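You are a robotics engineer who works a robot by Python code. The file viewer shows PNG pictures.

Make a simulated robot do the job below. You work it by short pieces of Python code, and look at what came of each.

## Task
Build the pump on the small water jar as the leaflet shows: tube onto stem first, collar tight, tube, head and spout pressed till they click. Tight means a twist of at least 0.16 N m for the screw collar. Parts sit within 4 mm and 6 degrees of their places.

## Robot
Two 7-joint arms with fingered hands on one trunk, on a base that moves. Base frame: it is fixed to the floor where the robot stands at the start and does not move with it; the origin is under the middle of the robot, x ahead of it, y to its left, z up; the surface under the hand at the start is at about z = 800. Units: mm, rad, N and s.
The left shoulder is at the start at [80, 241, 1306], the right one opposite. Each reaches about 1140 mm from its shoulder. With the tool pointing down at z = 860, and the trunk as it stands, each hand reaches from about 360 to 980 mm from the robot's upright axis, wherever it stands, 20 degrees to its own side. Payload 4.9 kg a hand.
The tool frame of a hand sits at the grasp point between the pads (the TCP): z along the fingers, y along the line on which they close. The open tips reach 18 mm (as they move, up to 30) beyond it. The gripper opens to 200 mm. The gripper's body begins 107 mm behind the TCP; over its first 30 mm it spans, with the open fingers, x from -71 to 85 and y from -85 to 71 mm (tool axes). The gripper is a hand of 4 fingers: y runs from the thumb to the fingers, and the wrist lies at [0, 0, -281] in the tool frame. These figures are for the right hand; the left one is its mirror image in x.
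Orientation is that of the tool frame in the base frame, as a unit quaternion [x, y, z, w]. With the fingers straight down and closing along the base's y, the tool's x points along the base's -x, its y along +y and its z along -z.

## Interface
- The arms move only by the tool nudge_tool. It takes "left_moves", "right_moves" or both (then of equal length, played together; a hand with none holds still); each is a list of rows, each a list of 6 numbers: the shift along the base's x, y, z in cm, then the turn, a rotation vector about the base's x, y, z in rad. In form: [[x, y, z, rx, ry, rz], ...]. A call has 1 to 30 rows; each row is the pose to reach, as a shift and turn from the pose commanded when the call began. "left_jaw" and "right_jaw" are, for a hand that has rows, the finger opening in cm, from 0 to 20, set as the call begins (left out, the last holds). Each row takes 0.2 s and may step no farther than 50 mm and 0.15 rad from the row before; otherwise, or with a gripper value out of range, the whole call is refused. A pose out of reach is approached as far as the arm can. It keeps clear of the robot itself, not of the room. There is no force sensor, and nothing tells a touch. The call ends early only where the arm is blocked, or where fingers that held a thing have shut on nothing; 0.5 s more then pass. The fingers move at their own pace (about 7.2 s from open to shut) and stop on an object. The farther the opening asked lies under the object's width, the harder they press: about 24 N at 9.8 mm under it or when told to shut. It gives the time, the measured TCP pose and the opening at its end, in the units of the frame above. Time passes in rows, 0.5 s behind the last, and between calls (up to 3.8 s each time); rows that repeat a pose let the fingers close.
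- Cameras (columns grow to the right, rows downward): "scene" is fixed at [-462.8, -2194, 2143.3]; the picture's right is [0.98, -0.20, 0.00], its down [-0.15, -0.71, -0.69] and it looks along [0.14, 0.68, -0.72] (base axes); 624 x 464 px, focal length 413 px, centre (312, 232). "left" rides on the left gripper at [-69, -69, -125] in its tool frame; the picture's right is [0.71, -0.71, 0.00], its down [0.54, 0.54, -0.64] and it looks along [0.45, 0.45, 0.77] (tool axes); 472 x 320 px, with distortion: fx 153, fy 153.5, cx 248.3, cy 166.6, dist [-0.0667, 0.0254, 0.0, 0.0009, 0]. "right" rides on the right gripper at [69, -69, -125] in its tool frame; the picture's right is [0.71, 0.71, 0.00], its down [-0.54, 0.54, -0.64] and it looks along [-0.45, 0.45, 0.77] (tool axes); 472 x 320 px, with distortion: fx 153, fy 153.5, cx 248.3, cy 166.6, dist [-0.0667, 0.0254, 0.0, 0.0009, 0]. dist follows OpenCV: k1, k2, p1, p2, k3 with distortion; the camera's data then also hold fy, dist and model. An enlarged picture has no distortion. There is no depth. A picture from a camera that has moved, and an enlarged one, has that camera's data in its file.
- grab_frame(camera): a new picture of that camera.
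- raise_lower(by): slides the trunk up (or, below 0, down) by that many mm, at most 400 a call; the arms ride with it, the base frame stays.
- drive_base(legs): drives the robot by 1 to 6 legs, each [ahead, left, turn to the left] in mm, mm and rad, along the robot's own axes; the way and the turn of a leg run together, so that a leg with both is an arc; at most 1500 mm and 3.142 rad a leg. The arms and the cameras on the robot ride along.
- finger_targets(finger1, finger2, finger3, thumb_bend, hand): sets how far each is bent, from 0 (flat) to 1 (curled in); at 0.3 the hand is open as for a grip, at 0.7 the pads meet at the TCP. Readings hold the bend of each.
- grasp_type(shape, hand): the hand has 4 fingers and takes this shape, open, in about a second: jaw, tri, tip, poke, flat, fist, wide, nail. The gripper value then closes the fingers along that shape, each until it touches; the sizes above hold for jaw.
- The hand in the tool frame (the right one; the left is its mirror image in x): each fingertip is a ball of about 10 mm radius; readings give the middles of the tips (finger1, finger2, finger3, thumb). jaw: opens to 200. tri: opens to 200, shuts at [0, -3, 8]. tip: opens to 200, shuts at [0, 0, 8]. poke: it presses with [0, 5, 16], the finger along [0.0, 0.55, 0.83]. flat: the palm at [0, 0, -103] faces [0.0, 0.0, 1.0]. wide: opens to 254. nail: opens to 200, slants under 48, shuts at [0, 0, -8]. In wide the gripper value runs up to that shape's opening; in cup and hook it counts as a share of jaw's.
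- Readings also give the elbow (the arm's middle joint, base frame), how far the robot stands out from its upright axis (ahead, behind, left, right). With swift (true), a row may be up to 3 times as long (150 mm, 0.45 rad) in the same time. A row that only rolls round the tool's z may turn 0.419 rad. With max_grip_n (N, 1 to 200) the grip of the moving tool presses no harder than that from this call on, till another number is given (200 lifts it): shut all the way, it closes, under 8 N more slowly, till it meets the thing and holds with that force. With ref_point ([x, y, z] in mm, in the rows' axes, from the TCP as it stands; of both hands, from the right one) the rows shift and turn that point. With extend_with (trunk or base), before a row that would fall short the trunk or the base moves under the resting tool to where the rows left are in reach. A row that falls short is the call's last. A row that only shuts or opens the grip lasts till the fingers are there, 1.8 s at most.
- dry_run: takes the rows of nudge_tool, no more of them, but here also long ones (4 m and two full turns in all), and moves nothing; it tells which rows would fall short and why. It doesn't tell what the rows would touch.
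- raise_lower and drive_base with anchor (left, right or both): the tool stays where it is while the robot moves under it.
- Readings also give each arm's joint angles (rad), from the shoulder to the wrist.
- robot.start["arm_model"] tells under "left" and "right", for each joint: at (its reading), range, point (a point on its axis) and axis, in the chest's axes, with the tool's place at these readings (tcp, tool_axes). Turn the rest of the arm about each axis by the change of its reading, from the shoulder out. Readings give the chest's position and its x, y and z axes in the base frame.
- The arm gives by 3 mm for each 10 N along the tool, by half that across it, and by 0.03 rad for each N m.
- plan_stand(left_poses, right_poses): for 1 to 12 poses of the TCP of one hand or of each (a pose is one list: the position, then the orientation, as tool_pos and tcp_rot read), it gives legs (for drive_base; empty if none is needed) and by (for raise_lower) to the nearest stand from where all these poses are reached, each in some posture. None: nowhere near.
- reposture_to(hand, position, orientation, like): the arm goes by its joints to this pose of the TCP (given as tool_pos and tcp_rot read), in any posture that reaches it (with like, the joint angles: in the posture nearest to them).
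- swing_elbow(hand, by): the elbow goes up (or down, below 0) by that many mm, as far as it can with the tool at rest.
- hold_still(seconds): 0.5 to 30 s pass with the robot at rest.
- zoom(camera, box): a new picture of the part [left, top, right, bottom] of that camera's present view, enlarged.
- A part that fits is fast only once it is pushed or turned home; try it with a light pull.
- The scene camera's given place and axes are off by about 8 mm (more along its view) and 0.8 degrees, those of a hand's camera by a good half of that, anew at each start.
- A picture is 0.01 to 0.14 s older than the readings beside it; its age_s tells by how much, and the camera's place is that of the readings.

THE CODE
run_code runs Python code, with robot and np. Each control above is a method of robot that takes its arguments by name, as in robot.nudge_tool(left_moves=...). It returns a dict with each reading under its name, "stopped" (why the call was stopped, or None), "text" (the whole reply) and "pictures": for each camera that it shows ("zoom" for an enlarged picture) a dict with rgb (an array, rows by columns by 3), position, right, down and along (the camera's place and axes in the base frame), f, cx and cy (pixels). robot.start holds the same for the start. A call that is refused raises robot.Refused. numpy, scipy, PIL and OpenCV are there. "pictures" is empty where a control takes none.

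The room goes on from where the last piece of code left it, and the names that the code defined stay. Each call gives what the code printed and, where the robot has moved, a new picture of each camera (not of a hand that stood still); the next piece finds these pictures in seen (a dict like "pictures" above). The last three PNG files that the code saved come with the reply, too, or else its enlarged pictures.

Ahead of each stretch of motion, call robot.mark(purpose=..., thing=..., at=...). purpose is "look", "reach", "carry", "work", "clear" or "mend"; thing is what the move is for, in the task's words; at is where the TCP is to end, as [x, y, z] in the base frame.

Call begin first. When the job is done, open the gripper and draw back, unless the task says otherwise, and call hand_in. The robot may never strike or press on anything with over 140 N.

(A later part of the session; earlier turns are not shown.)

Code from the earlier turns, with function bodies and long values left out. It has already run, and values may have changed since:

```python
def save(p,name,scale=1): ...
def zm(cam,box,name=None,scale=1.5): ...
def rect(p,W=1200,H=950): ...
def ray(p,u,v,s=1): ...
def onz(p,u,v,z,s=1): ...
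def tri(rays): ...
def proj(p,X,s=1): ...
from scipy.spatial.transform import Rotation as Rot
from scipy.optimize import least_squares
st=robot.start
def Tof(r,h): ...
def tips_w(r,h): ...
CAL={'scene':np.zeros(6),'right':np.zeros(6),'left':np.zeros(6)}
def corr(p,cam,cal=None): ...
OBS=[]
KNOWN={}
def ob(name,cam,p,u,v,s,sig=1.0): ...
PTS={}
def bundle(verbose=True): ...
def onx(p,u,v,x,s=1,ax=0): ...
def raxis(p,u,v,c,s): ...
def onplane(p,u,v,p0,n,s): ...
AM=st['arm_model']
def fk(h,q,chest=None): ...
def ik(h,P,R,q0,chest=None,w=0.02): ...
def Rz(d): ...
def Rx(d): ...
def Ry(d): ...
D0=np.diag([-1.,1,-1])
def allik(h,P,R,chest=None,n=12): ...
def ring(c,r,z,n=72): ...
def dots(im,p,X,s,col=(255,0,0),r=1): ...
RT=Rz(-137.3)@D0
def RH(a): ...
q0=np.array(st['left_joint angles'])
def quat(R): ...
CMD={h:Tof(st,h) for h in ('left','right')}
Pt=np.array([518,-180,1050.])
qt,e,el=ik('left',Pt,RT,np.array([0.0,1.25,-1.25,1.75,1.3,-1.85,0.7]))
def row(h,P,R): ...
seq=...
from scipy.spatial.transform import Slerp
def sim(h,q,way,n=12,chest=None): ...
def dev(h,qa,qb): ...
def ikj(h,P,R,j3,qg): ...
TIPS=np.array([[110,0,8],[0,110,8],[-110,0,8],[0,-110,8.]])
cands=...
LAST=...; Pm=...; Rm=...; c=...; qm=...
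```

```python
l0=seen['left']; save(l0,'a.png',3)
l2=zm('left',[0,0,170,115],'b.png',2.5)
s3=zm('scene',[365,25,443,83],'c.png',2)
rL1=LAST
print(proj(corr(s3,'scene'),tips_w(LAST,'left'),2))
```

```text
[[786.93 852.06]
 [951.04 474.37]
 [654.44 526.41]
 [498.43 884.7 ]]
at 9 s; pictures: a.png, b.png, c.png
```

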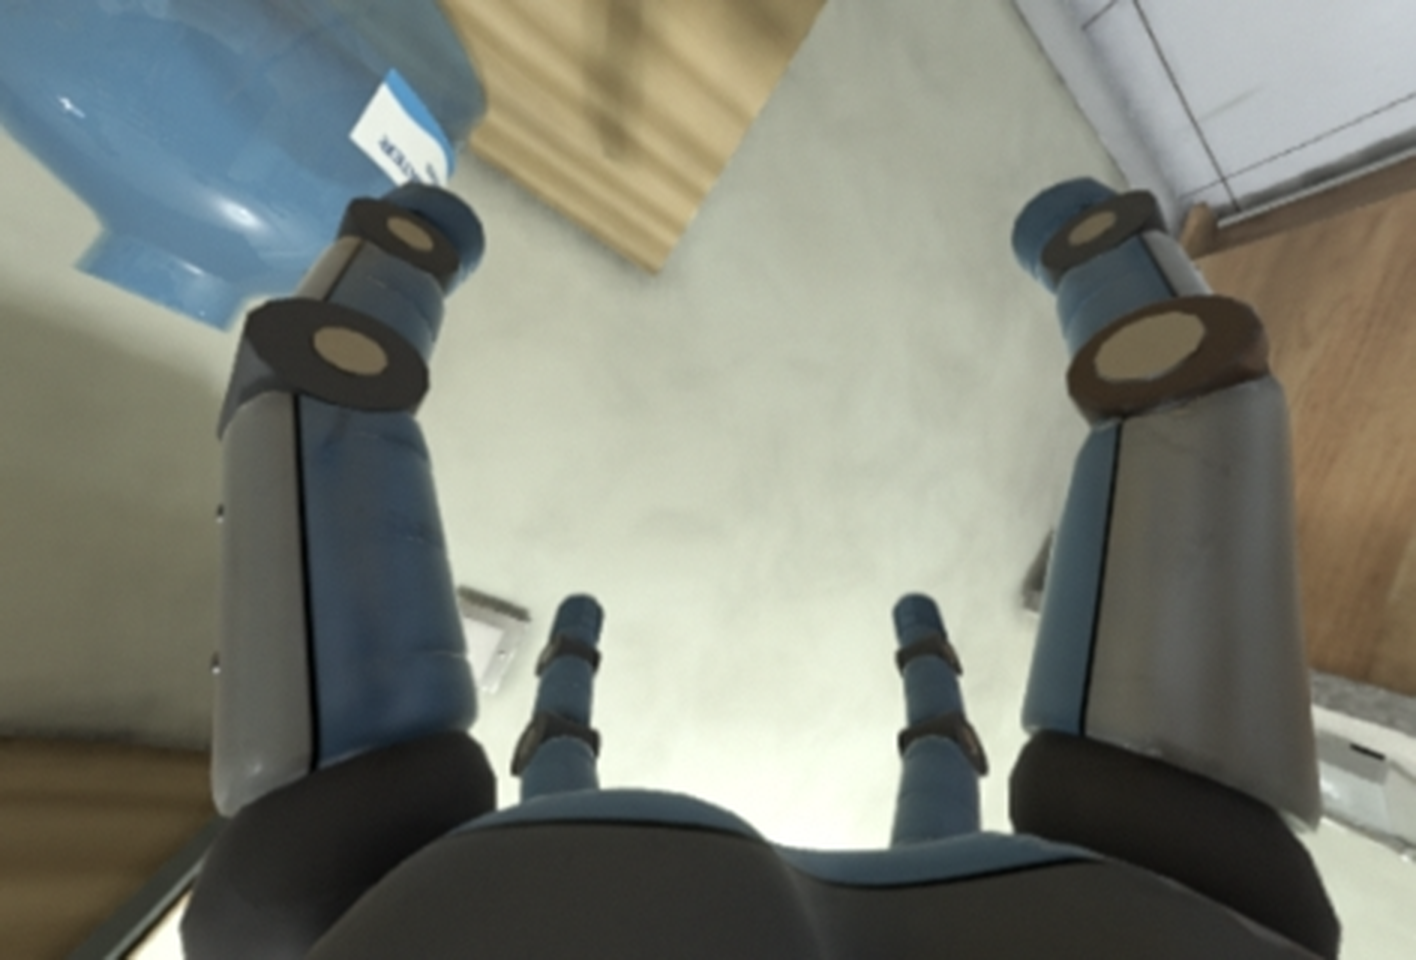

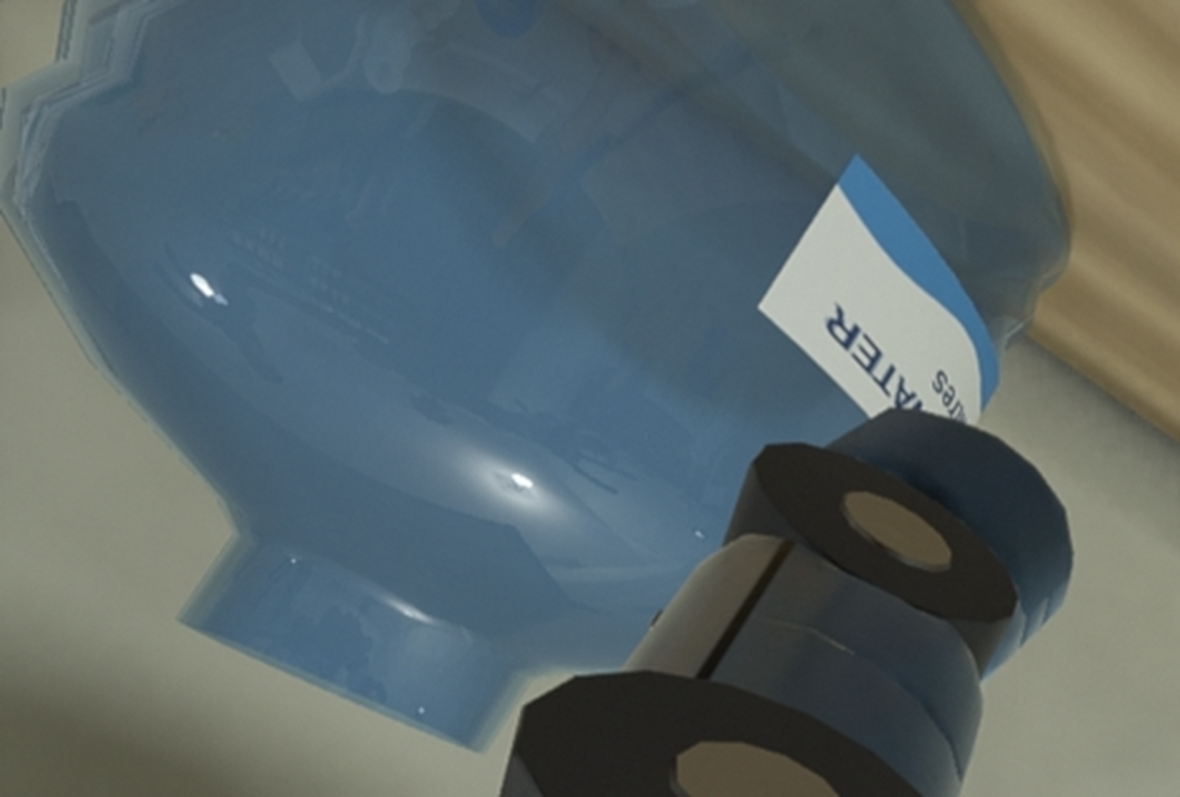

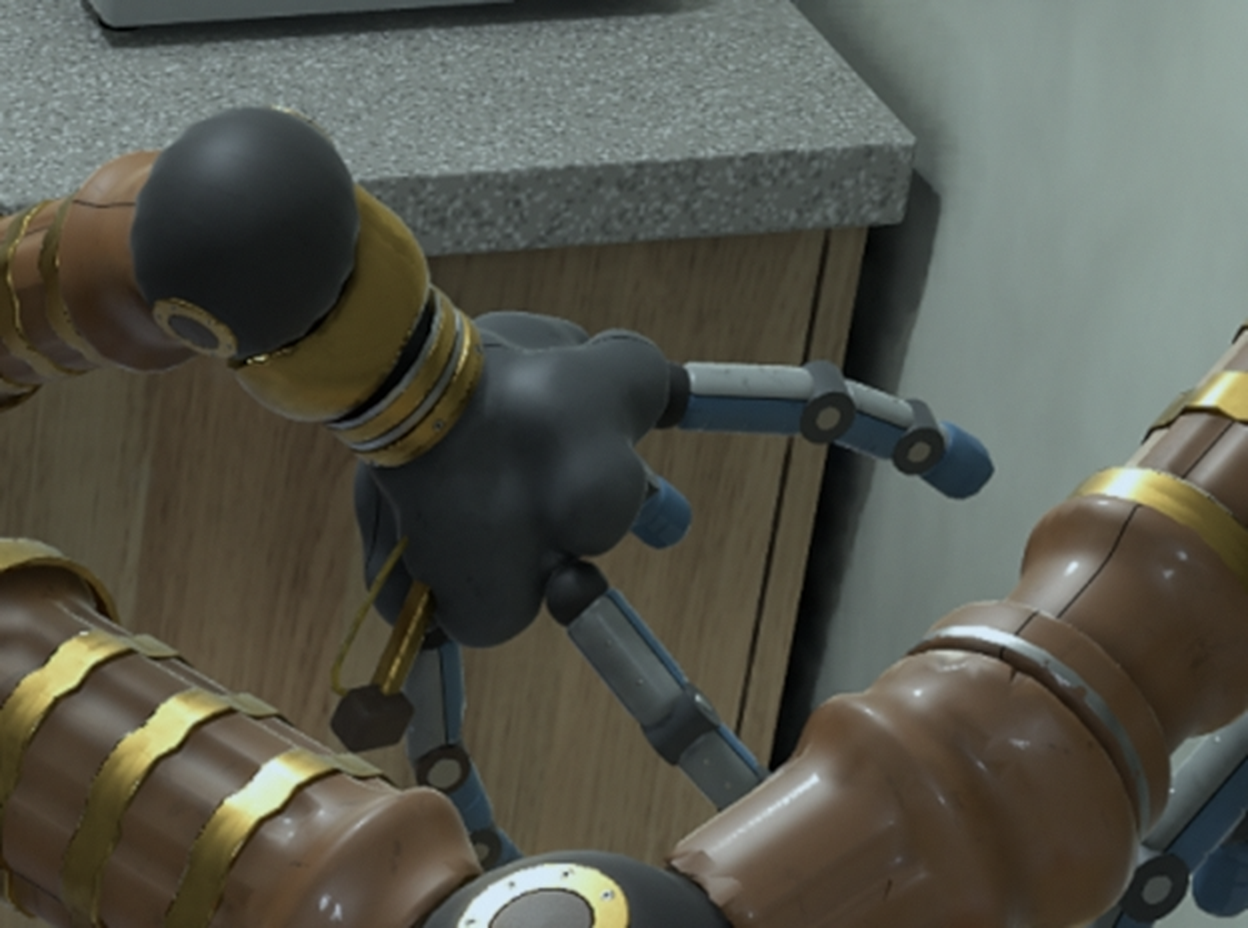

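```python
twl=tips_w(rL1,'left')
KNOWN['tl1_1']=twl[1];ob('tl1_1','scene',s3,962,467,2,2.5)
KNOWN['tl1_2']=twl[2];ob('tl1_2','scene',s3,662,519,2,2.5)
ob('mouth','left',l2,337,686,2.5,2)
bundle()
L0=corr(l0,'left')
c=onz(L0,657,273,811,3);print('table back corner',c)
print('wall base',onz(L0,1180,200,0,3),onz(L0,1075,30,0,3))
a=onplane(L0,100,743,[1013,-886,0],[1,-0.048,0],3);print('shelf at wall',a,'end',onz(L0,215,822,a[2],3),onz(L0,70,958,a[2],3))

def path(h,way,vmax=40,wmax=0.12,nmin=1,ease=True):
    """poses along a polyline of (P,R) with eased speed; corners slightly rounded"""
    P=[CMD[h][0]]+[np.array(w[0],float) for w in way];Rs=[CMD[h][1]]+[w[1] for w in way]
    L=[max(np.linalg.norm(P[i+1]-P[i])/vmax,Rot.from_matrix(Rs[i+1]@Rs[i].T).magnitude()/wmax,1e-6) for i in range(len(way))]
    S=np.r_[0,np.cumsum(L)]
    n=max(int(np.ceil(S[-1]))+(2 if ease else 0),nmin)
    w=np.ones(n)
    if ease and n>=3: 
        k=min(2,n//2); ramp=(np.arange(k)+1)/(k+1); w[:k]=ramp; w[n-k:]=ramp[::-1]
    s=np.cumsum(w)/w.sum()*S[-1]; s[-1]=S[-1]
    sl=Slerp(S,Rot.from_matrix(Rs));P=np.array(P)
    return [(np.array([np.interp(x,S,P[:,k]) for k in range(3)]),sl(min(x,S[-1])).as_matrix()) for x in s]
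def brief(r,hs=('left','right')):
    print('t',r['time_s'],'stopped',r['stopped'])
    for h in hs:
        p,R=Tof(r,h)
        print(h,p,'err',p-CMD[h][0],'rot err deg',np.degrees(Rot.from_matrix(R@CMD[h][1].T).as_rotvec()),'open',r[h+'_opening'],'tips',r[h+'_fingertips'],'q',r[h+'_joint angles'],'elbow',r[h+'_elbow'])
def go(left=None,right=None,quiet=False,**kw):
    global LAST
    ps={h:p for h,p in (('left',left),('right',right)) if p}
    n=max(len(p) for p in ps.values())
    for h in ps: ps[h]=ps[h]+[ps[h][-1]]*(n-len(ps[h]))
    for i in range(0,n,30):
        a={h+'_moves':[[float(x) for x in row(h,*pp)] for pp in ps[h][i:i+30]] for h in ps}
        r=robot.nudge_tool(**a,**kw); LAST=r
        for h in ps: CMD[h]=ps[h][min(i+30,n)-1]
        extra=[k for k in r if k not in st]
        if r['stopped'] or extra: 
            print('!!',r['stopped'],{k:r[k] for k in extra})
            if r['stopped']: break
    if not quiet: brief(r,ps.keys())
    return r
Pt=np.array([516,-235,985.])
way=[([560,-110,1020],Ry(-15)@Rz(-125)@D0),(Pt,RT)]
print(robot.dry_run(left_moves=[row('left',*s) for s in way+seq[1:]])['text'])
sim('left',LAST['left_joint angles'],way+seq[1:2])
```

```text
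bellows [ 611.46 -341.8   860.84] [2.37 3.38 3.02]
collar [ 650.26 -254.44  837.71] [2.72 4.17 3.53]
flange [ 701.73 -156.91  847.92] [3.46 5.7  4.32]
head [ 508.2  -118.54  851.69] [2.56 5.41 3.84]
leaf [ 809.95 -455.8   812.25] [3.05 2.95 3.57]
mouth [ 902.63 -190.93 1050.66] [2.38 3.02 2.13]
spb_b [ 683.31 -417.22  813.22] [2.57 3.05 3.1 ]
spb_t [ 683.75 -415.73  830.39] [2.53 3.02 3.02]
stb_b [ 677.27 -179.55  813.66] [3.15 5.13 4.13]
stb_t [ 675.18 -181.81  833.06] [3.13 5.13 4.05]
stemtip [ 700.95 -157.56  918.76] [3.68 6.23 4.31]
tubeA [ 510.85 -378.34  827.51] [2.3  3.39 3.1 ]
tubeB [ 518.8  -164.6   826.29] [2.37 4.66 3.6 ]
scene [ 5.46 -4.13 -1.7 ] [-0.31  0.24  0.1 ]
right [0.04 0.21 0.14] [-0.15 -0.07 -0.42]
left [ 0.18 -1.78 -0.54] [ 0.13 -0.03  0.15]
rms 0.3130448846102525 []
table back corner [995.75  56.15 811.  ]
wall base [1064.14  864.17    0.  ] [1056.99  450.63    0.  ]
shelf at wall [1047.78 -161.32 1419.89] end [ 977.69  -47.66 1419.89] [ 887.28  -47.   1419.89]
every row is in reach
left fingertips at the last pose, as now bent (base frame): [[590.0, -42.0, 997.0], [736.0, 11.0, 997.0], [736.0, 11.0, 841.0], [590.0, -42.0, 841.0]]
[ 560 -110 1020] [ 0.18  1.16 -1.3   1.99  1.01 -1.99  0.97] 0.0 [ 496.  277. 1142.]
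[ 516. -235.  985.] [-0.1   1.17 -1.24  1.64  1.18 -1.9   0.78] 0.0 [ 491.  161. 1146.]
[ 514 -300  842] [-0.23  1.07 -1.34  1.38  1.04 -1.67  0.69] 0.0 [ 457.  110. 1101.]
at 9 s; pictures: scene
```

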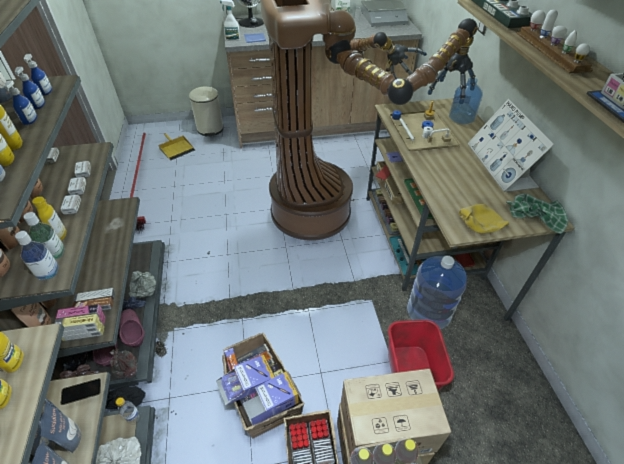

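```python
robot.mark(purpose='reach',thing='tube',at=[514,-300,842])
r=go(left=path('left',way,vmax=32,wmax=0.09),left_jaw=7)
rL2=r
l3=robot.grab_frame(camera='left')['pictures']['left'];save(l3,'a.png',3)
print({n:proj(l3,PTS[n]).round() for n in PTS})
```

```text
!! None {"left joints allow a turn about the tool's z of": [3.84, -2.269]}
t 12.9 stopped None
left [ 517.9 -235.4  985.4] err [ 1.9 -0.4  0.4] rot err deg [ 0.08 -0.21  0.22] open 69.1 tips [[-44.4, -0.1, 8.1], [0.3, 43.6, 7.5], [44.4, 0.0, 8.2], [-0.4, -43.7, 8.4]] q [-0.044, 1.372, -1.457, 1.667, 1.375, -1.702, 0.864] elbow [519.0, 181.4, 1225.9]
{'bellows': array([199., 162.]), 'collar': array([242., 168.]), 'flange': array([282., 185.]), 'head': array([317., 106.]), 'leaf': array([183., 202.]), 'mouth': array([273., 303.]), 'spb_b': array([182., 173.]), 'spb_t': array([181., 178.]), 'stb_b': array([272., 169.]), 'stb_t': array([272., 173.]), 'stemtip': array([288., 209.]), 'tubeA': array([172., 109.]), 'tubeB': array([286., 108.])}
at 13 s; pictures: scene, left, a.png
```

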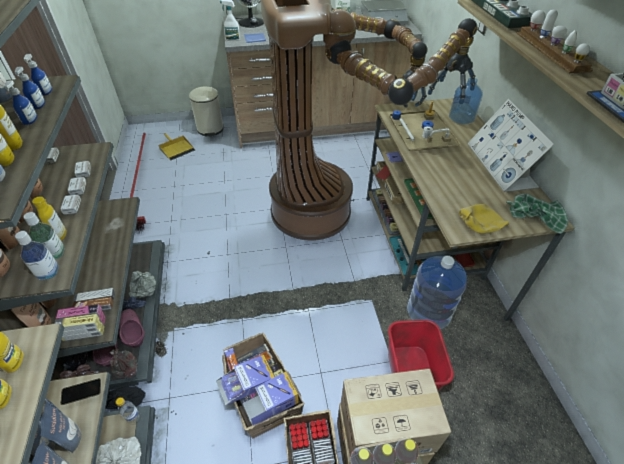

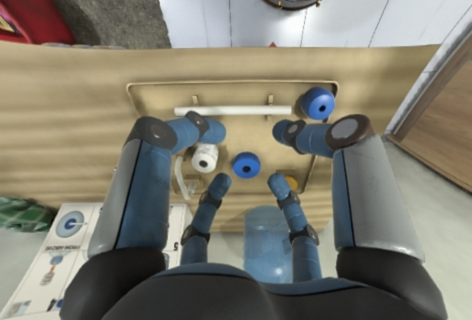

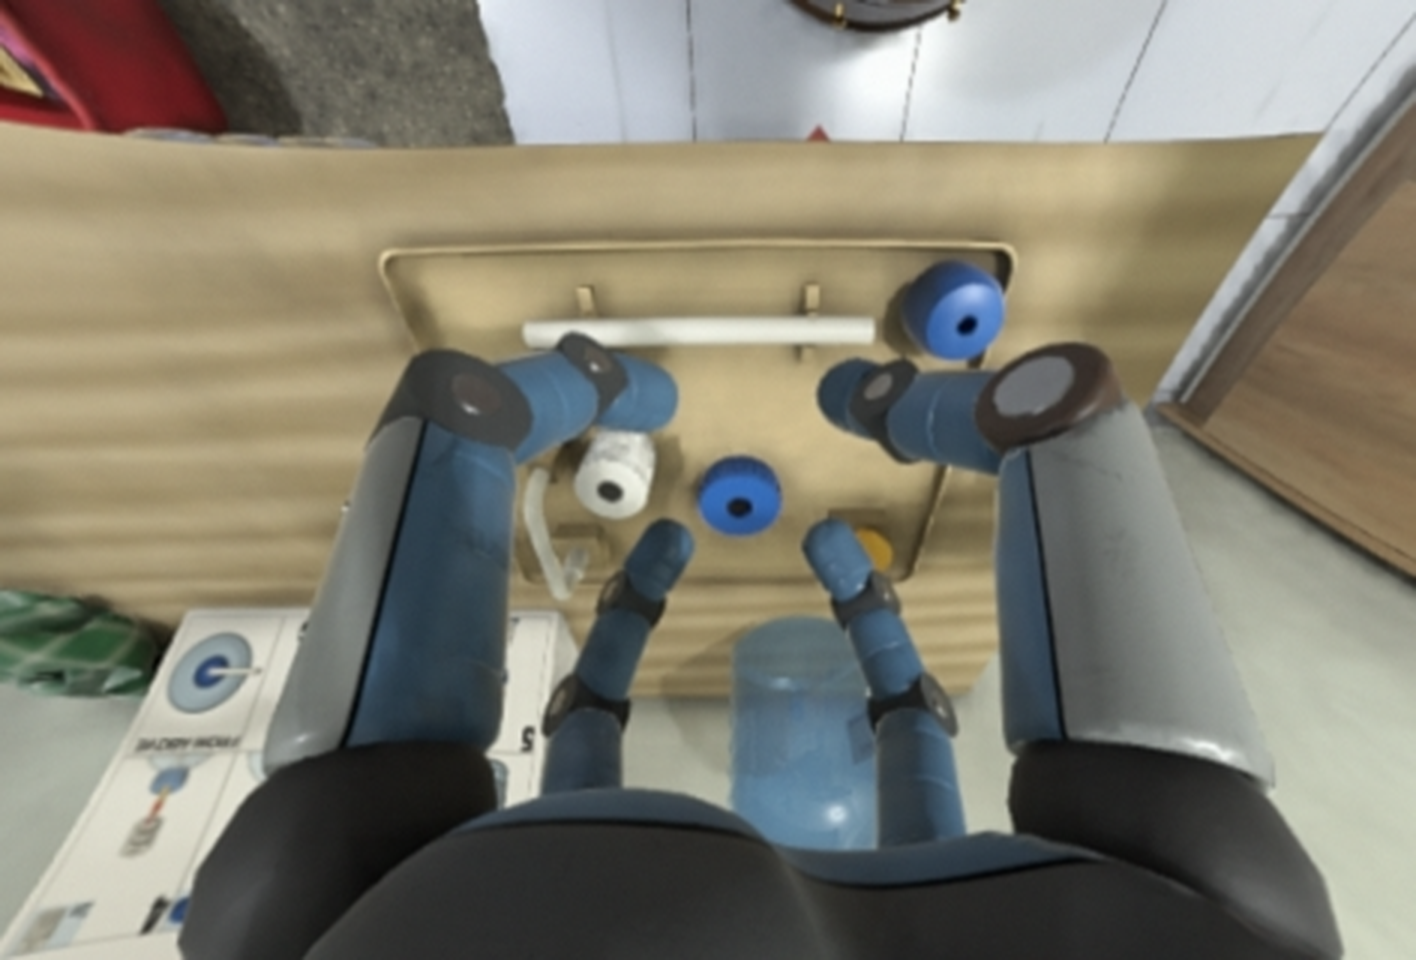

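```python
l4=zm('left',[165,85,285,200],'a.png',3)
l5=zm('left',[235,75,345,190],'b.png',3)
r4=zm('right',[250,90,400,230],'c.png',3)
twl2=tips_w(rL2,'left')
print(proj(corr(r4,'right'),twl2,3)); print(proj(l4,twl2,3)); print(proj(l5,twl2,3))
print({k:v for k,v in l4.items() if k!='rgb'})
```

```text
[[839.18 336.41]
 [678.75 433.33]
 [742.67 521.69]
 [896.16 438.42]]
[[ 639.53  398.05]
 [ 702.13  781.63]
 [1116.22  779.43]
 [1166.25  398.04]]
[[ 93.49 482.38]
 [155.82 864.29]
 [568.11 862.1 ]
 [617.92 482.37]]
{'position': array([ 418. , -231.9, 1109.9]), 'right': array([0.04, 1.  , 0.  ]), 'down': array([ 0.76, -0.03,  0.65]), 'along': array([ 0.64, -0.02, -0.76]), 'f': 413.3, 'cx': 301.8, 'cy': 226.9, 'age_s': 0.035}
at 13 s; pictures: a.png, b.png, c.png
```

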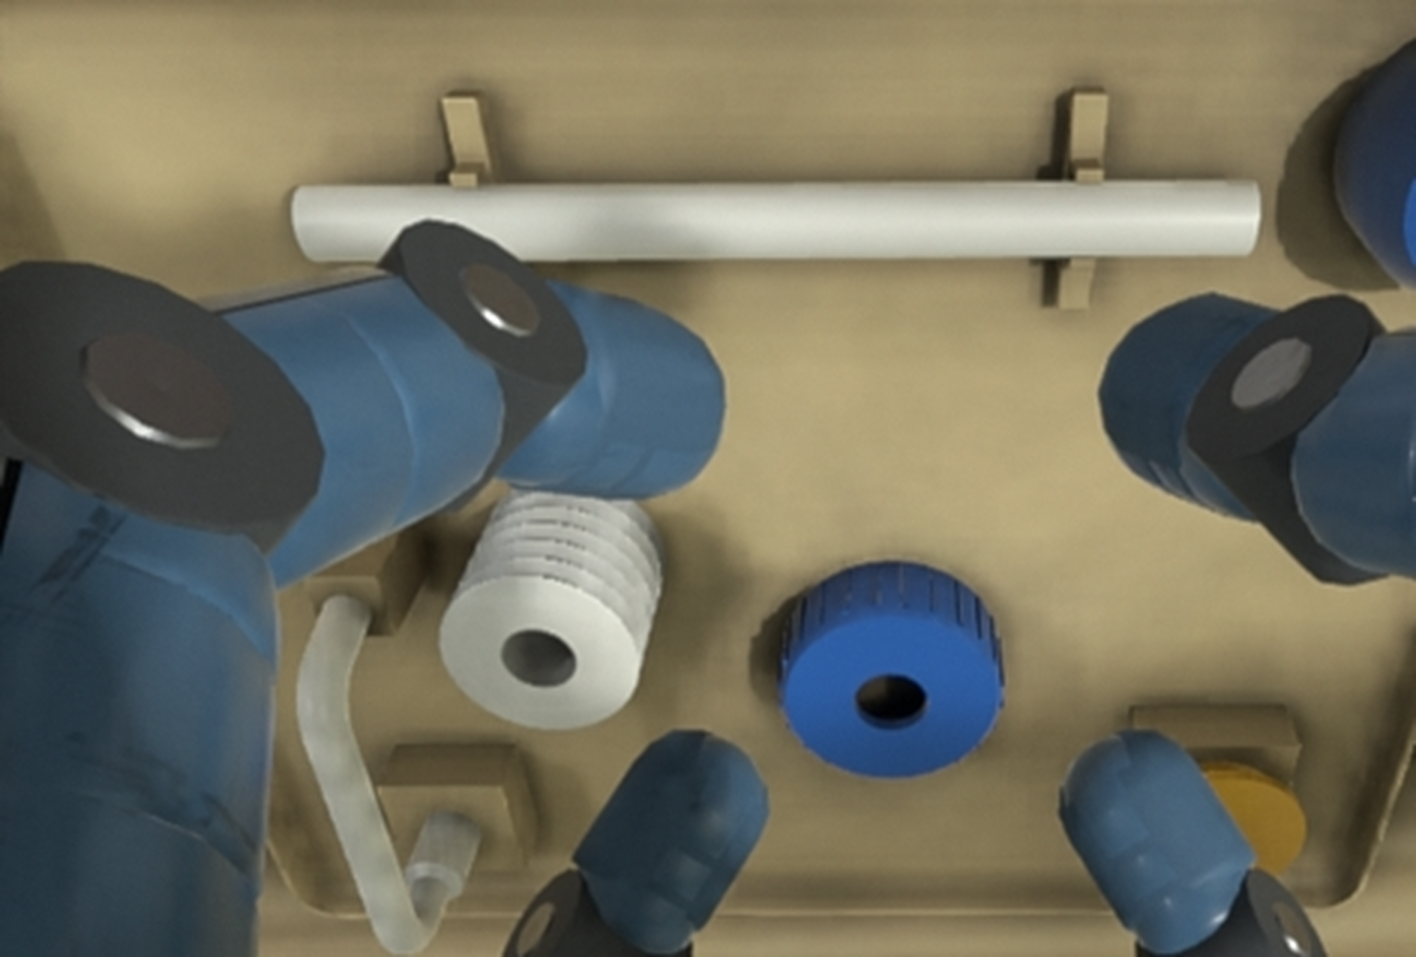

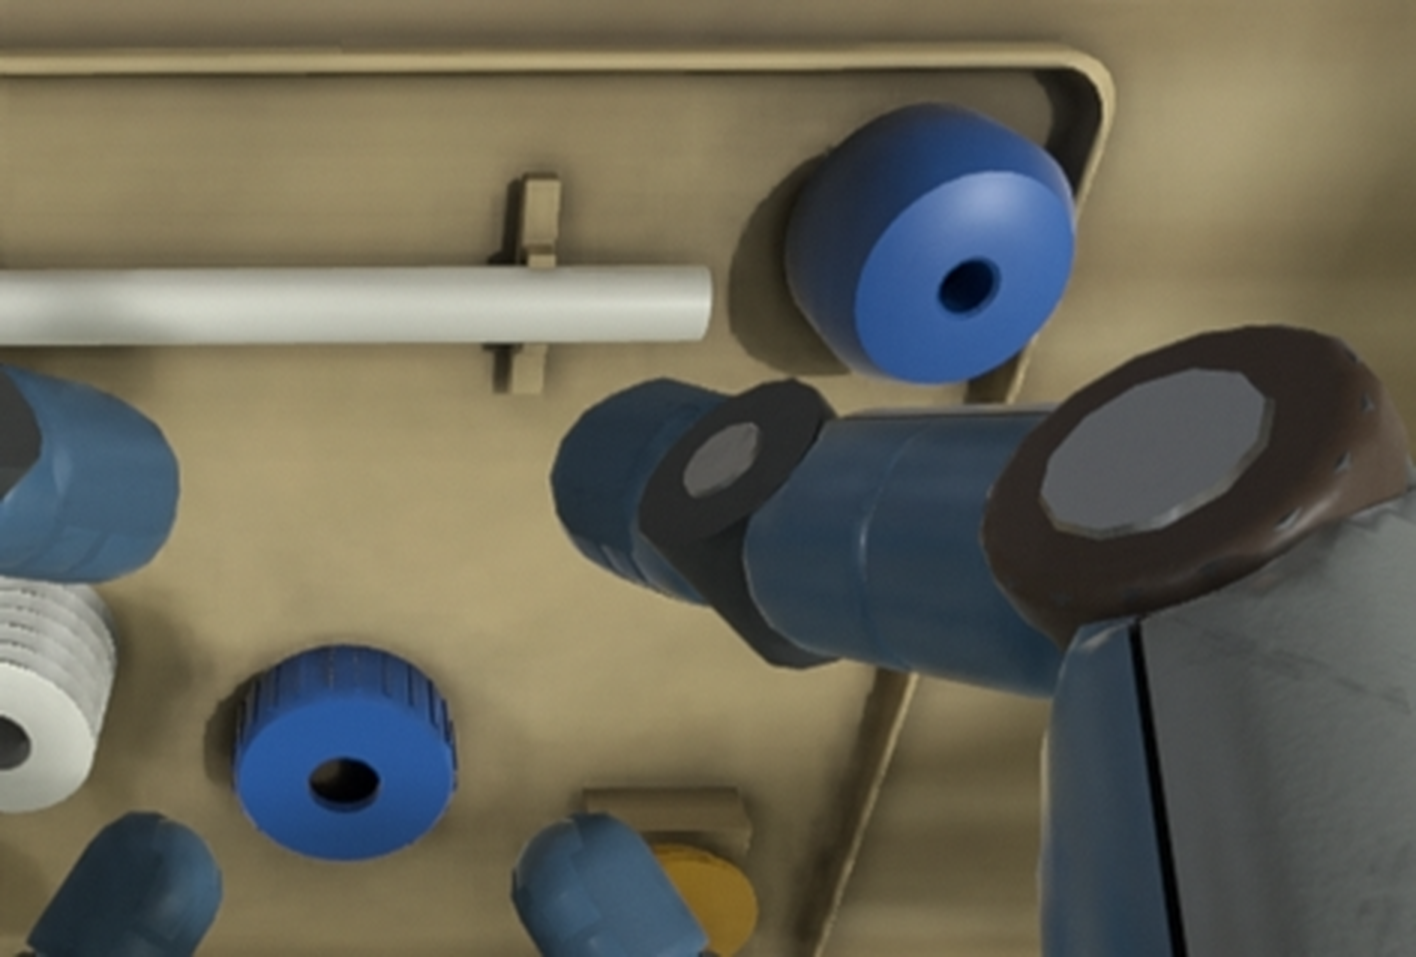

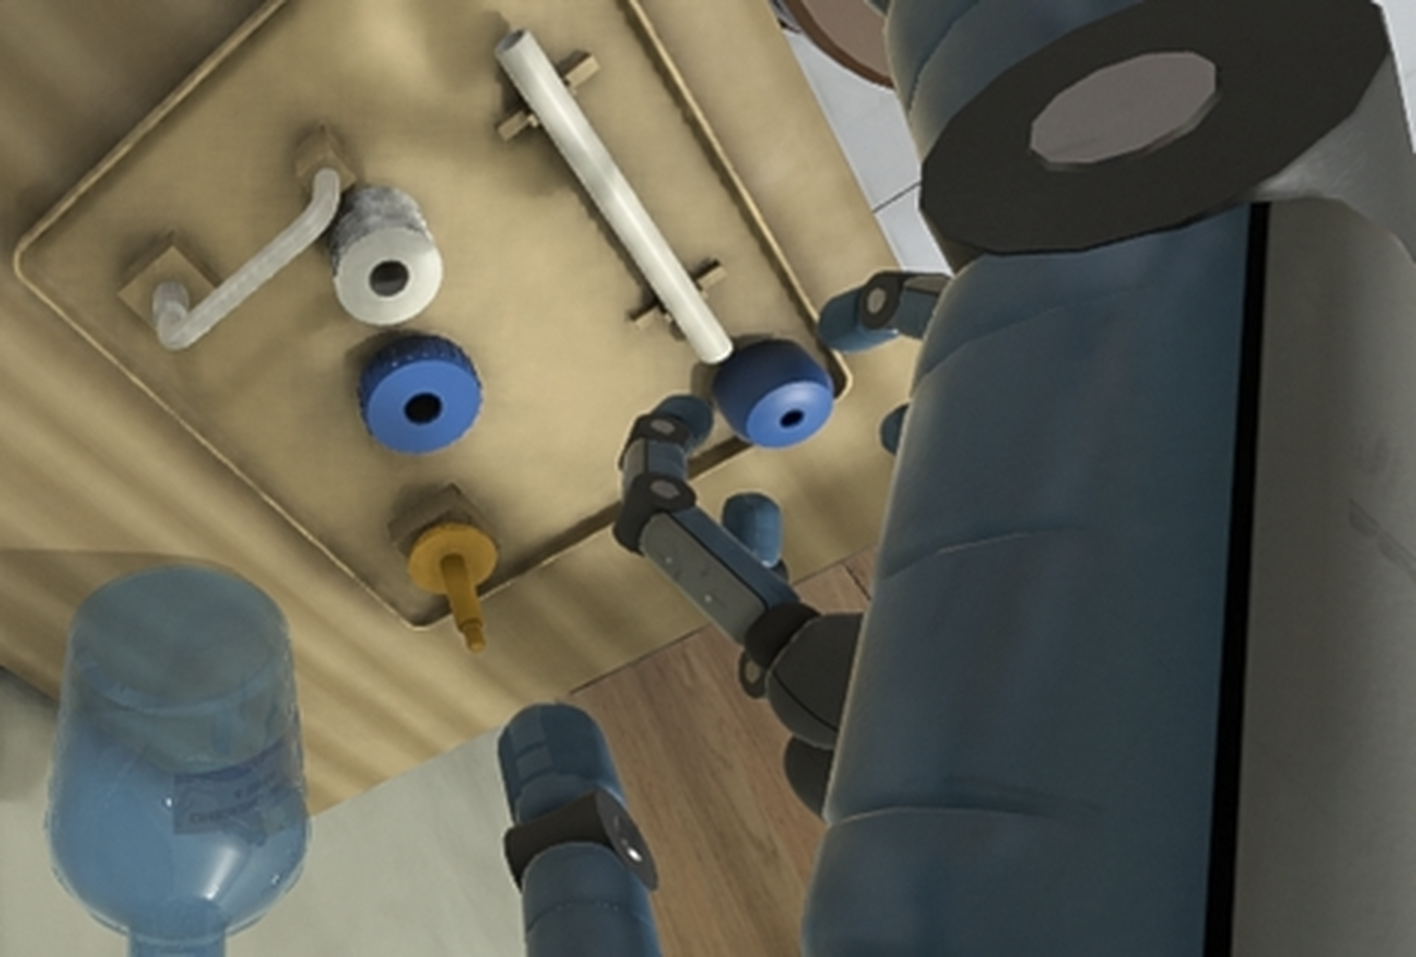

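```python
s45=np.sqrt(.5);c40,s40=np.cos(np.radians(40)),np.sin(np.radians(40))
MOUNT={'right':(np.array([69,-69,-125.]),np.c_[[s45,s45,0],[-s45*c40,s45*c40,-s40],[-s45*s40,s45*s40,c40]]),
       'left':(np.array([-69,-69,-125.]),np.c_[[s45,-s45,0],[s45*c40,s45*c40,-s40],[s45*s40,s45*s40,c40]])}
def toolfromcam(p,h):
    R=np.c_[p['right'],p['down'],p['along']];U,_,Vt=np.linalg.svd(R);R=U@Vt
    Rt=R@MOUNT[h][1].T; return p['position']-Rt@MOUNT[h][0],Rt
def intool(p,h):
    q=dict(p);q['position']=MOUNT[h][0].copy();q['right'],q['down'],q['along']=MOUNT[h][1].T;q['intool']=True;return q
for p,h,rr,cm in [(st['pictures']['right'],'right',st,(Tof(st,'right')[0],D0)),(r4,'right',rL2,(Tof(st,'right')[0],D0)),(st['pictures']['left'],'left',st,(Tof(st,'left')[0],D0)),(l2,'left',rL1,(Pm,Rm)),(l4,'left',rL2,(Pt,RT))]:
    a,Ra=toolfromcam(p,h);b,Rb=Tof(rr,h)
    print(h,'cam',a-cm[0],np.degrees(Rot.from_matrix(Ra@cm[1].T).as_rotvec()),'read',b-cm[0],np.degrees(Rot.from_matrix(Rb@cm[1].T).as_rotvec()))
GRP={}
def gkey(p,cam): return None if (cam=='scene' or p.get('intool')) else (cam,)+tuple(np.round(p['position'],1))
def corr(p,cam,cal=None,grp=None):
    c=(CAL if cal is None else cal)[cam]+(GRP if grp is None else grp).get(gkey(p,cam),0)
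    if '_R' not in p or p.get('_Rk')!=tuple(p['along']):
        R=np.c_[p['right'],p['down'],p['along']];U,_,Vt=np.linalg.svd(R);p['_R']=U@Vt;p['_Rk']=tuple(p['along'])
    R=p['_R']
    q=dict(p); q['position']=np.array(p['position'])+R@c[:3]
    q['right'],q['down'],q['along']=(R@Rot.from_rotvec(c[3:]).as_matrix()).T
    return q
SIGP=[0.4,0.0012]
def bundle(show=None):
    names=sorted({o[0] for o in OBS if o[0] not in KNOWN})
    gs=sorted({gkey(o[2],o[1]) for o in OBS}-{None})
    x0=[CAL['scene'],CAL['right'],CAL['left']]+[GRP.get(g,np.zeros(6)) for g in gs]
    for n in names:
        x0.append(PTS[n] if n in PTS else tri([ray(corr(o[2],o[1]),o[3],o[4]) for o in OBS if o[0]==n])[0])
    x0=np.concatenate(x0);m=18+6*len(gs)
    sg=np.r_[6,6,12,[.01]*3,[3]*3,[.006]*3,[3]*3,[.006]*3,np.tile([SIGP[0]]*3+[SIGP[1]]*3,len(gs))]
    def res(x):
        cal={'scene':x[:6],'right':x[6:12],'left':x[12:18]};grp={g:x[18+6*i:24+6*i] for i,g in enumerate(gs)}
        P=dict(KNOWN);P.update({n:x[m+3*i:m+3+3*i] for i,n in enumerate(names)})
        r=[x[:m]/sg];cache={}
        for n,cam,p,u,v,sig in OBS:
            if id(p) not in cache: cache[id(p)]=corr(p,cam,cal,grp)
            r.append((proj(cache[id(p)],P[n])-[u,v])/sig)
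        return np.concatenate(r)
    s=least_squares(res,x0,x_scale=np.r_[np.tile([1,1,1,.002,.002,.002],m//6),np.ones(len(x0)-m)],loss='soft_l1',f_scale=2,max_nfev=25)
    x=s.x
    CAL.update({'scene':x[:6],'right':x[6:12],'left':x[12:18]});GRP.update({g:x[18+6*i:24+6*i] for i,g in enumerate(gs)})
    C=np.sqrt(np.diag(np.linalg.inv(s.jac.T@s.jac)))
    for i,n in enumerate(names):
        PTS[n]=x[m+3*i:m+3+3*i]
        if show is None or n in show: print(n,PTS[n],C[m+3*i:m+3+3*i])
    for k in CAL: print(k,CAL[k][:3],np.degrees(CAL[k][3:]))
    r=s.fun[m:].reshape(-1,2)
    print('rms',np.sqrt((r**2).mean()),'pose max',np.abs(s.fun[18:m]).max().round(1),[(o[0],o[1],np.round(e,1)) for o,e in zip(OBS,r) if np.abs(e).max()>1.8])
OBS[:]=[o[:5]+(0.6,) if o[5]==1.0 else o for o in OBS]
for n,p,u,v,sg in [('bellows',l4,539,658,.6),('collar',l4,891,701,.6),('head',l5,968,287,.6),('tubeA',l4,308,223,1.2),('tubeB',l4,1250,218,1.2),('stb_b',l4,1133,706,1),('spb_b',l4,398,745,1),('spb_t',l4,379,785,1)]:
    ob(n,'left',p,u,v,3,sg)
for n,u,v in [('bellows',388,278),('collar',423,408),('head',792,418),('stemtip',476,644)]: ob(n,'right',r4,u,v,3,.6)
for i,(u,v) in enumerate([(849,325),(685,421),(751,517)]):
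    KNOWN['tl2_%d'%i]=Pt+RT@np.array([[-44,0,8],[0,44,8],[44,0,8]])[i]; ob('tl2_%d'%i,'right',r4,u,v,3,2)
l4t=intool(l4,'left')
for i,(u,v) in enumerate([(632,398),(702,797),(1127,797),(1196,395)]):
    KNOWN['itl2_%d'%i]=np.array([[-45,0,8],[0,45,8],[45,0,8],[0,-45,8.]])[i]; ob('itl2_%d'%i,'left',l4t,u,v,3,3)
bundle()
```

```text
right cam [-1.34 -0.43 -0.38] [-0.07 -0.08 -0.07] read [0. 0. 0.] [0. 0. 0.]
right cam [-1.48 -0.44 -0.41] [-0.03 -0.02 -0.06] read [-0.2  0.  -0.1] [0.   0.11 0.  ]
left cam [ 0.3  -0.84  0.91] [0.09 0.17 0.03] read [0. 0. 0.] [0.11 0.11 0.11]
left cam [-0.25 -1.08  0.34] [ 0.12  0.18 -0.07] read [ 0.3 -0.1 -0.8] [ 0.11  0.03 -0.06]
left cam [-0.11 -0.49  0.2 ] [ 0.08 -0.18  0.1 ] read [ 1.9 -0.4  0.4] [ 0.08 -0.21  0.22]
bellows [ 614.69 -336.14  856.81] [1.03 1.09 1.31]
collar [ 654.12 -247.36  832.81] [1.15 1.22 1.52]
flange [ 705.98 -149.26  843.  ] [1.73 2.67 2.34]
head [ 511.62 -110.5   846.81] [1.01 1.7  1.91]
leaf [ 813.64 -450.76  808.17] [1.78 1.66 2.07]
mouth [ 902.81 -190.38 1050.61] [1.54 1.99 1.41]
spb_b [ 687.   -411.41  808.57] [1.34 1.4  1.66]
spb_t [ 686.89 -410.79  826.73] [1.3  1.36 1.59]
stb_b [ 681.52 -171.63  808.25] [1.39 1.73 1.9 ]
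stb_t [ 679.08 -174.58  828.33] [1.56 2.33 2.2 ]
stemtip [ 704.92 -150.57  914.49] [1.69 2.72 2.21]
tubeA [ 513.5  -372.91  823.45] [1.11 1.24 1.44]
tubeB [ 521.67 -158.36  822.28] [1.08 1.54 1.84]
scene [ 5.07 -3.87 -3.32] [-0.31  0.23  0.11]
right [0.93 0.82 5.08] [-0.35 -0.03 -0.31]
left [-0.69 -2.47  2.71] [ 0.2  -0.23  0.15]
rms 0.43157483181164985 pose max 0.4 []
at 13 s; pictures: none, as the robot has not moved
```

```python
def brief(r,hs=('left','right')):
    print('t',r['time_s'],'stopped',r['stopped'])
    for h in hs:
        p,R=Tof(r,h)
        print(h,'cmd',CMD[h][0],'read err',p-CMD[h][0],'rot',np.degrees(Rot.from_matrix(R@CMD[h][1].T).as_rotvec()),'open',r[h+'_opening'],'tips',r[h+'_fingertips'],'q',r[h+'_joint angles'],'elbow',r[h+'_elbow'])
        a,Ra=toolfromcam(robot.grab_frame(camera=h)['pictures'][h],h)
        print('   cam err',a-CMD[h][0],'rot',np.degrees(Rot.from_matrix(Ra@CMD[h][1].T).as_rotvec()))
robot.mark(purpose='reach',thing='tube',at=[516,-296,830])
r=go(left=path('left',[([516.4,-290,895],RT),([516.4,-296,862],RT)],vmax=28),left_jaw=5.5)
rL3=r
l6=zm('left',[150,90,330,235],'a.png',3)
l7=zm('left',[290,80,460,200],'b.png',2)
r5=zm('right',[280,80,360,160],'c.png',3)
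print(proj(corr(r5,'right'),tips_w(r,'left'),3))
for n in ['tubeA','bellows','collar','stemtip']: print(n,proj(corr(l6,'left'),PTS[n],3))
```

```text
!! None {"left joints allow a turn about the tool's z of": [3.665, -2.618]}
t 14.7 stopped None
left cmd [ 516.4 -296.   862. ] read err [ 1.5  1.7 -0.7] rot [ 0.13 -0.32  0.22] open 54.7 tips [[-37.4, -0.3, 7.7], [-0.5, 37.0, 8.3], [37.1, -0.6, 8.7], [0.2, -37.1, 7.9]] q [-0.185, 1.26, -1.557, 1.433, 1.251, -1.541, 0.798] elbow [492.3, 121.7, 1170.1]
   cam err [ 0.3   0.8  -0.27] rot [ 0.23 -0.32  0.13]
[[659.83 316.24]
 [470.82 454.78]
 [569.83 592.75]
 [750.74 468.97]]
tubeA [360.39 362.6 ]
bellows [610.14 813.64]
collar [967.25 808.25]
stemtip [1410.99 1219.87]
at 15 s; pictures: scene, left, a.png, b.png, c.png
```

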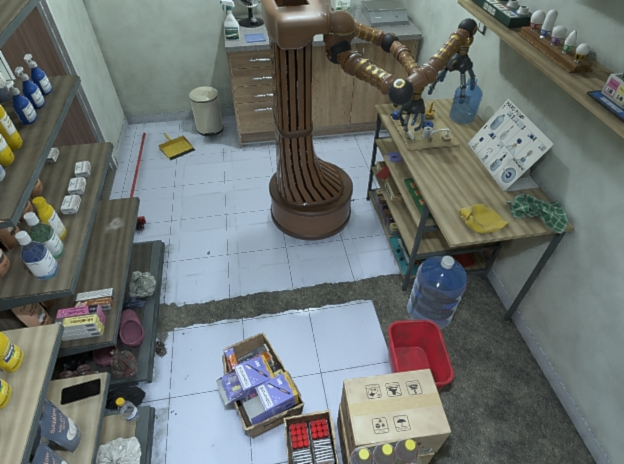

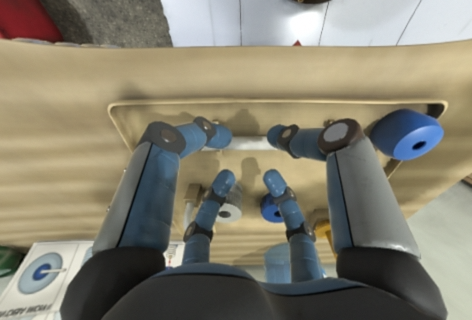

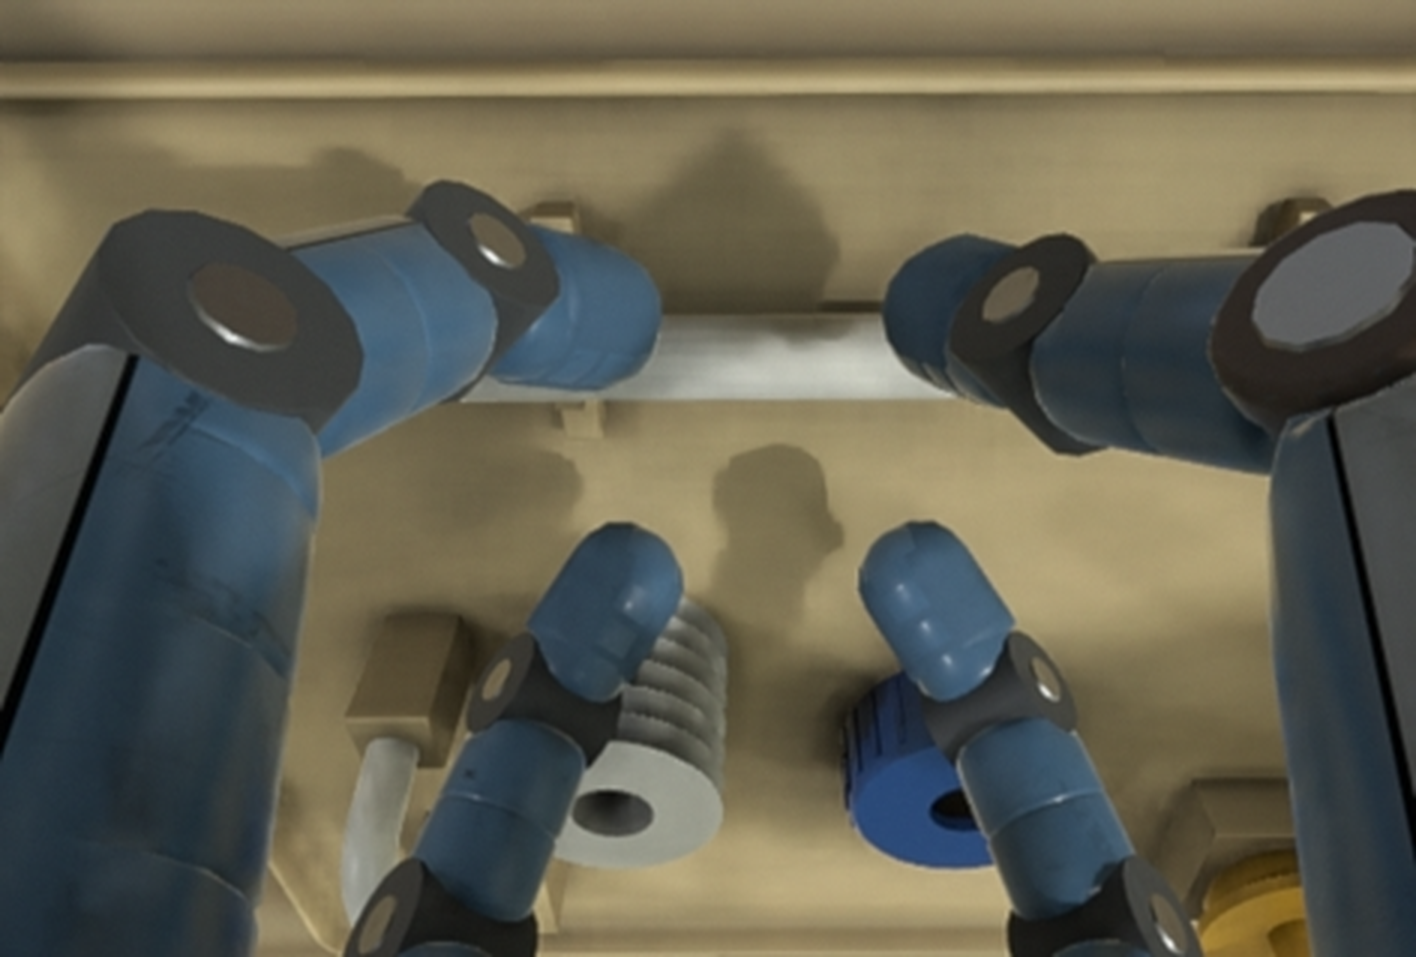

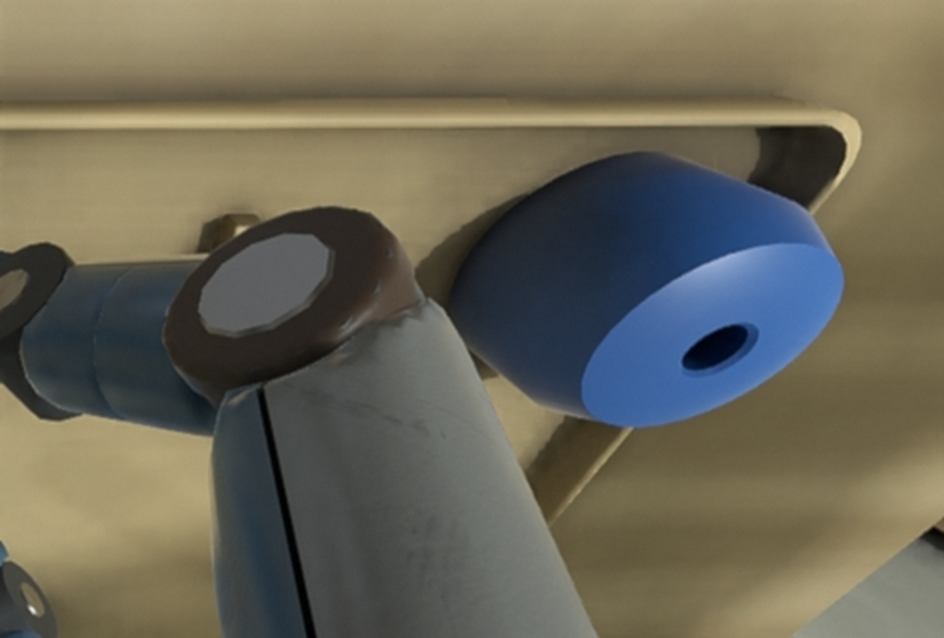

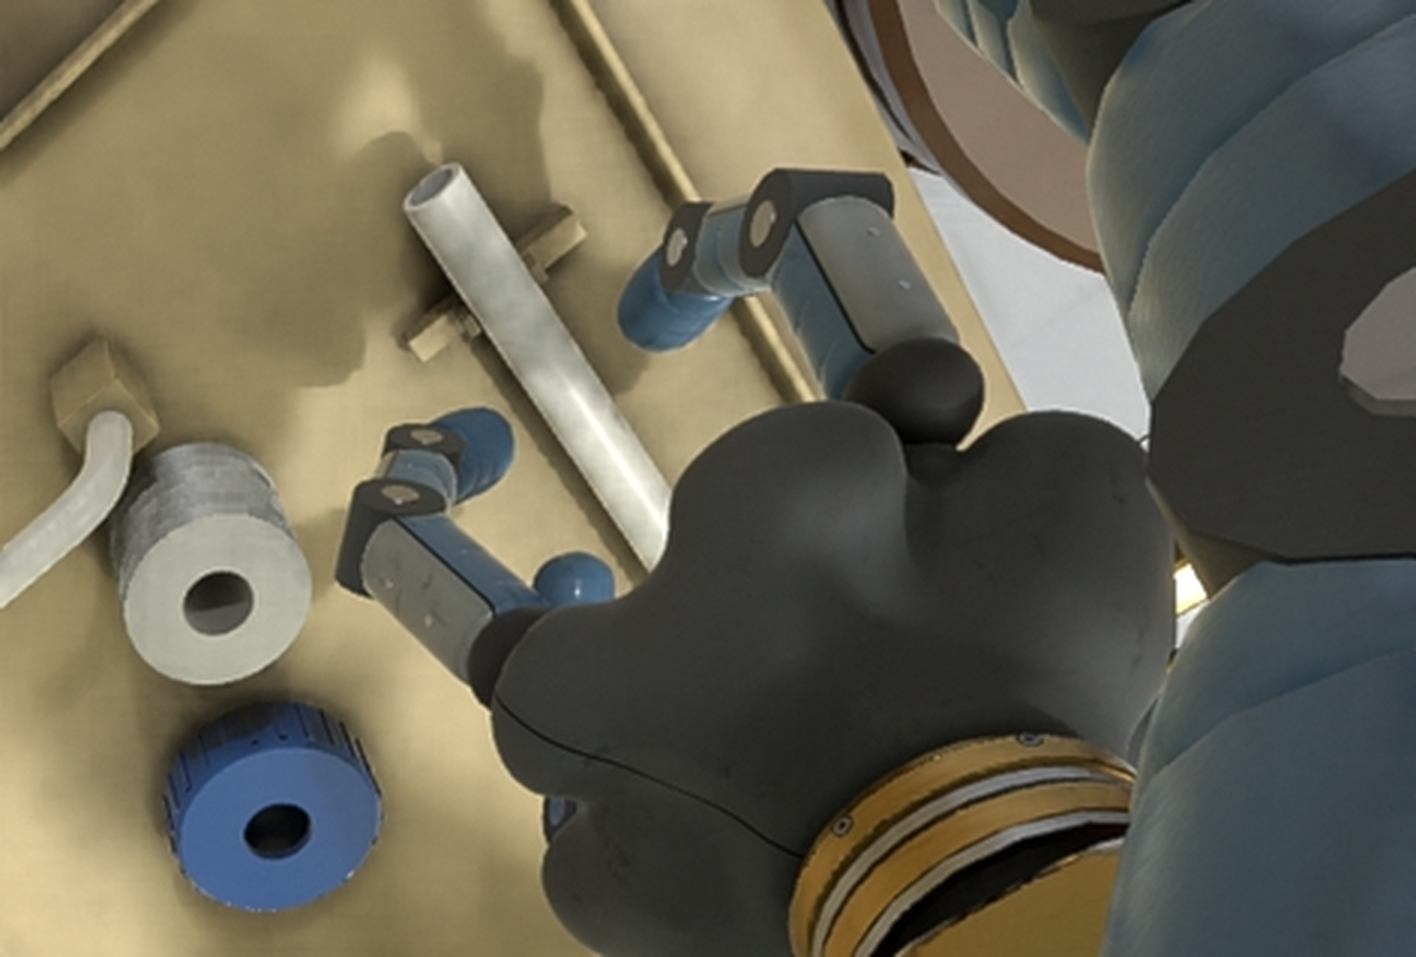

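```python
for n,p,u,v,s,sg in [('bellows',l6,613,812,3,.6),('head',l7,720,349,2,.8),('stb_b',l6,1195,782,3,1),('stb_t',l6,1215,837,3,1)]: ob(n,'left',p,u,v,s,sg)
for n,u,v in [('bellows',218,603),('collar',278,831),('tubeA',433,187)]: ob(n,'right',r5,u,v,3,.7)
pa,Ra=toolfromcam(l6,'left')
for i,(u,v) in enumerate([(660,307),(474,449),(574,590)]):
    KNOWN['tl3_%d'%i]=pa+[0.7,0,0]+Ra@np.array([[-38,0,8],[0,38,8],[38,0,8]])[i]; ob('tl3_%d'%i,'right',r5,u,v,3,2)
ob('cradA','left',l4,478,95,3,1);ob('cradA','left',l6,573,203,3,1);ob('cradA','right',r5,586,232,3,1.5)
ob('nz','left',l6,430,714,3,1);ob('nz','left',l4,377,577,3,1.2)
bundle()
print(onz(corr(l6,'left'),770,357,PTS['tubeA'][2],3))
```

```text
bellows [ 615.26 -335.62  856.12] [0.7  0.73 1.01]
collar [ 654.72 -246.74  832.13] [0.81 0.91 1.2 ]
cradA [ 490.58 -330.46  810.24] [0.88 0.82 1.86]
flange [ 706.7  -148.32  842.25] [1.51 2.43 2.04]
head [ 512.15 -109.58  845.85] [0.75 1.09 1.2 ]
leaf [ 814.44 -450.22  807.59] [1.48 1.36 1.83]
mouth [ 903.27 -189.88 1050.48] [1.31 1.6  1.23]
nz [ 600.13 -378.69  838.53] [2.94 1.84 3.  ]
spb_b [ 687.66 -410.86  807.87] [1.   1.04 1.34]
spb_t [ 687.53 -410.26  826.06] [0.96 1.01 1.29]
stb_b [ 682.11 -170.99  807.68] [1.05 1.24 1.42]
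stb_t [ 680.02 -173.1   827.31] [1.14 1.44 1.48]
stemtip [ 705.53 -149.71  913.87] [1.51 2.52 1.97]
tubeA [ 513.81 -372.52  822.86] [0.72 0.83 1.14]
tubeB [ 522.13 -157.61  821.48] [0.82 1.2  1.39]
scene [ 4.08 -3.1  -4.28] [-0.31  0.26  0.08]
right [0.91 0.58 5.63] [-0.41 -0.04 -0.34]
left [-0.84 -2.06  3.03] [ 0.28 -0.15  0.16]
rms 0.44779272939114206 pose max 0.3 [('stb_t', 'right', array([1.9, 0.5]))]
[ 516.39 -295.48  822.86]
at 15 s; pictures: none, as the robot has not moved
```

```python
def go(left=None,right=None,quiet=False,**kw):
    global LAST
    ps={h:p for h,p in (('left',left),('right',right)) if p}
    n=max(len(p) for p in ps.values())
    for h in ps: ps[h]=ps[h]+[ps[h][-1]]*(n-len(ps[h]))
    for i in range(0,n,30):
        a={h+'_moves':[[float(x) for x in row(h,*pp)] for pp in ps[h][i:i+30]] for h in ps}
        r=robot.nudge_tool(**a,**kw); LAST=r
        for h in ps: CMD[h]=ps[h][min(i+30,n)-1]
        extra=[k for k in r if k not in st and 'joints allow' not in k]
        if r['stopped'] or extra: 
            print('!!',r['stopped'],{k:r[k] for k in extra})
            if r['stopped']: brief(r,ps.keys()); raise RuntimeError('stopped')
    if not quiet: brief(r,ps.keys())
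    return r
robot.mark(purpose='reach',thing='tube',at=[516,-293,830.5])
go(left=path('left',[([516.2,-293.5,830.5],RT)],vmax=18),quiet=True)
r=go(left=[CMD['left']],left_jaw=0)
rL4=r
l8=zm('left',[170,100,330,220],'a.png',2)
s4=zm('scene',[380,105,458,163],'b.png',1.5)
```

```text
t 17.9 stopped None
left cmd [ 516.2 -293.5  830.5] read err [ 0.5 -0.6 -0.6] rot [ 0.08 -0.21  0.48] open 24.3 tips [[-12.1, -4.3, 2.2], [4.0, 16.9, 5.0], [16.1, 5.4, 3.2], [0.4, -18.6, 7.5]] q [-0.187, 1.22, -1.573, 1.407, 1.216, -1.51, 0.785] elbow [486.3, 121.6, 1152.5]
   cam err [0.03 0.11 0.79] rot [ 0.   -0.23  0.42]
at 18 s; pictures: scene, left, a.png, b.png
```

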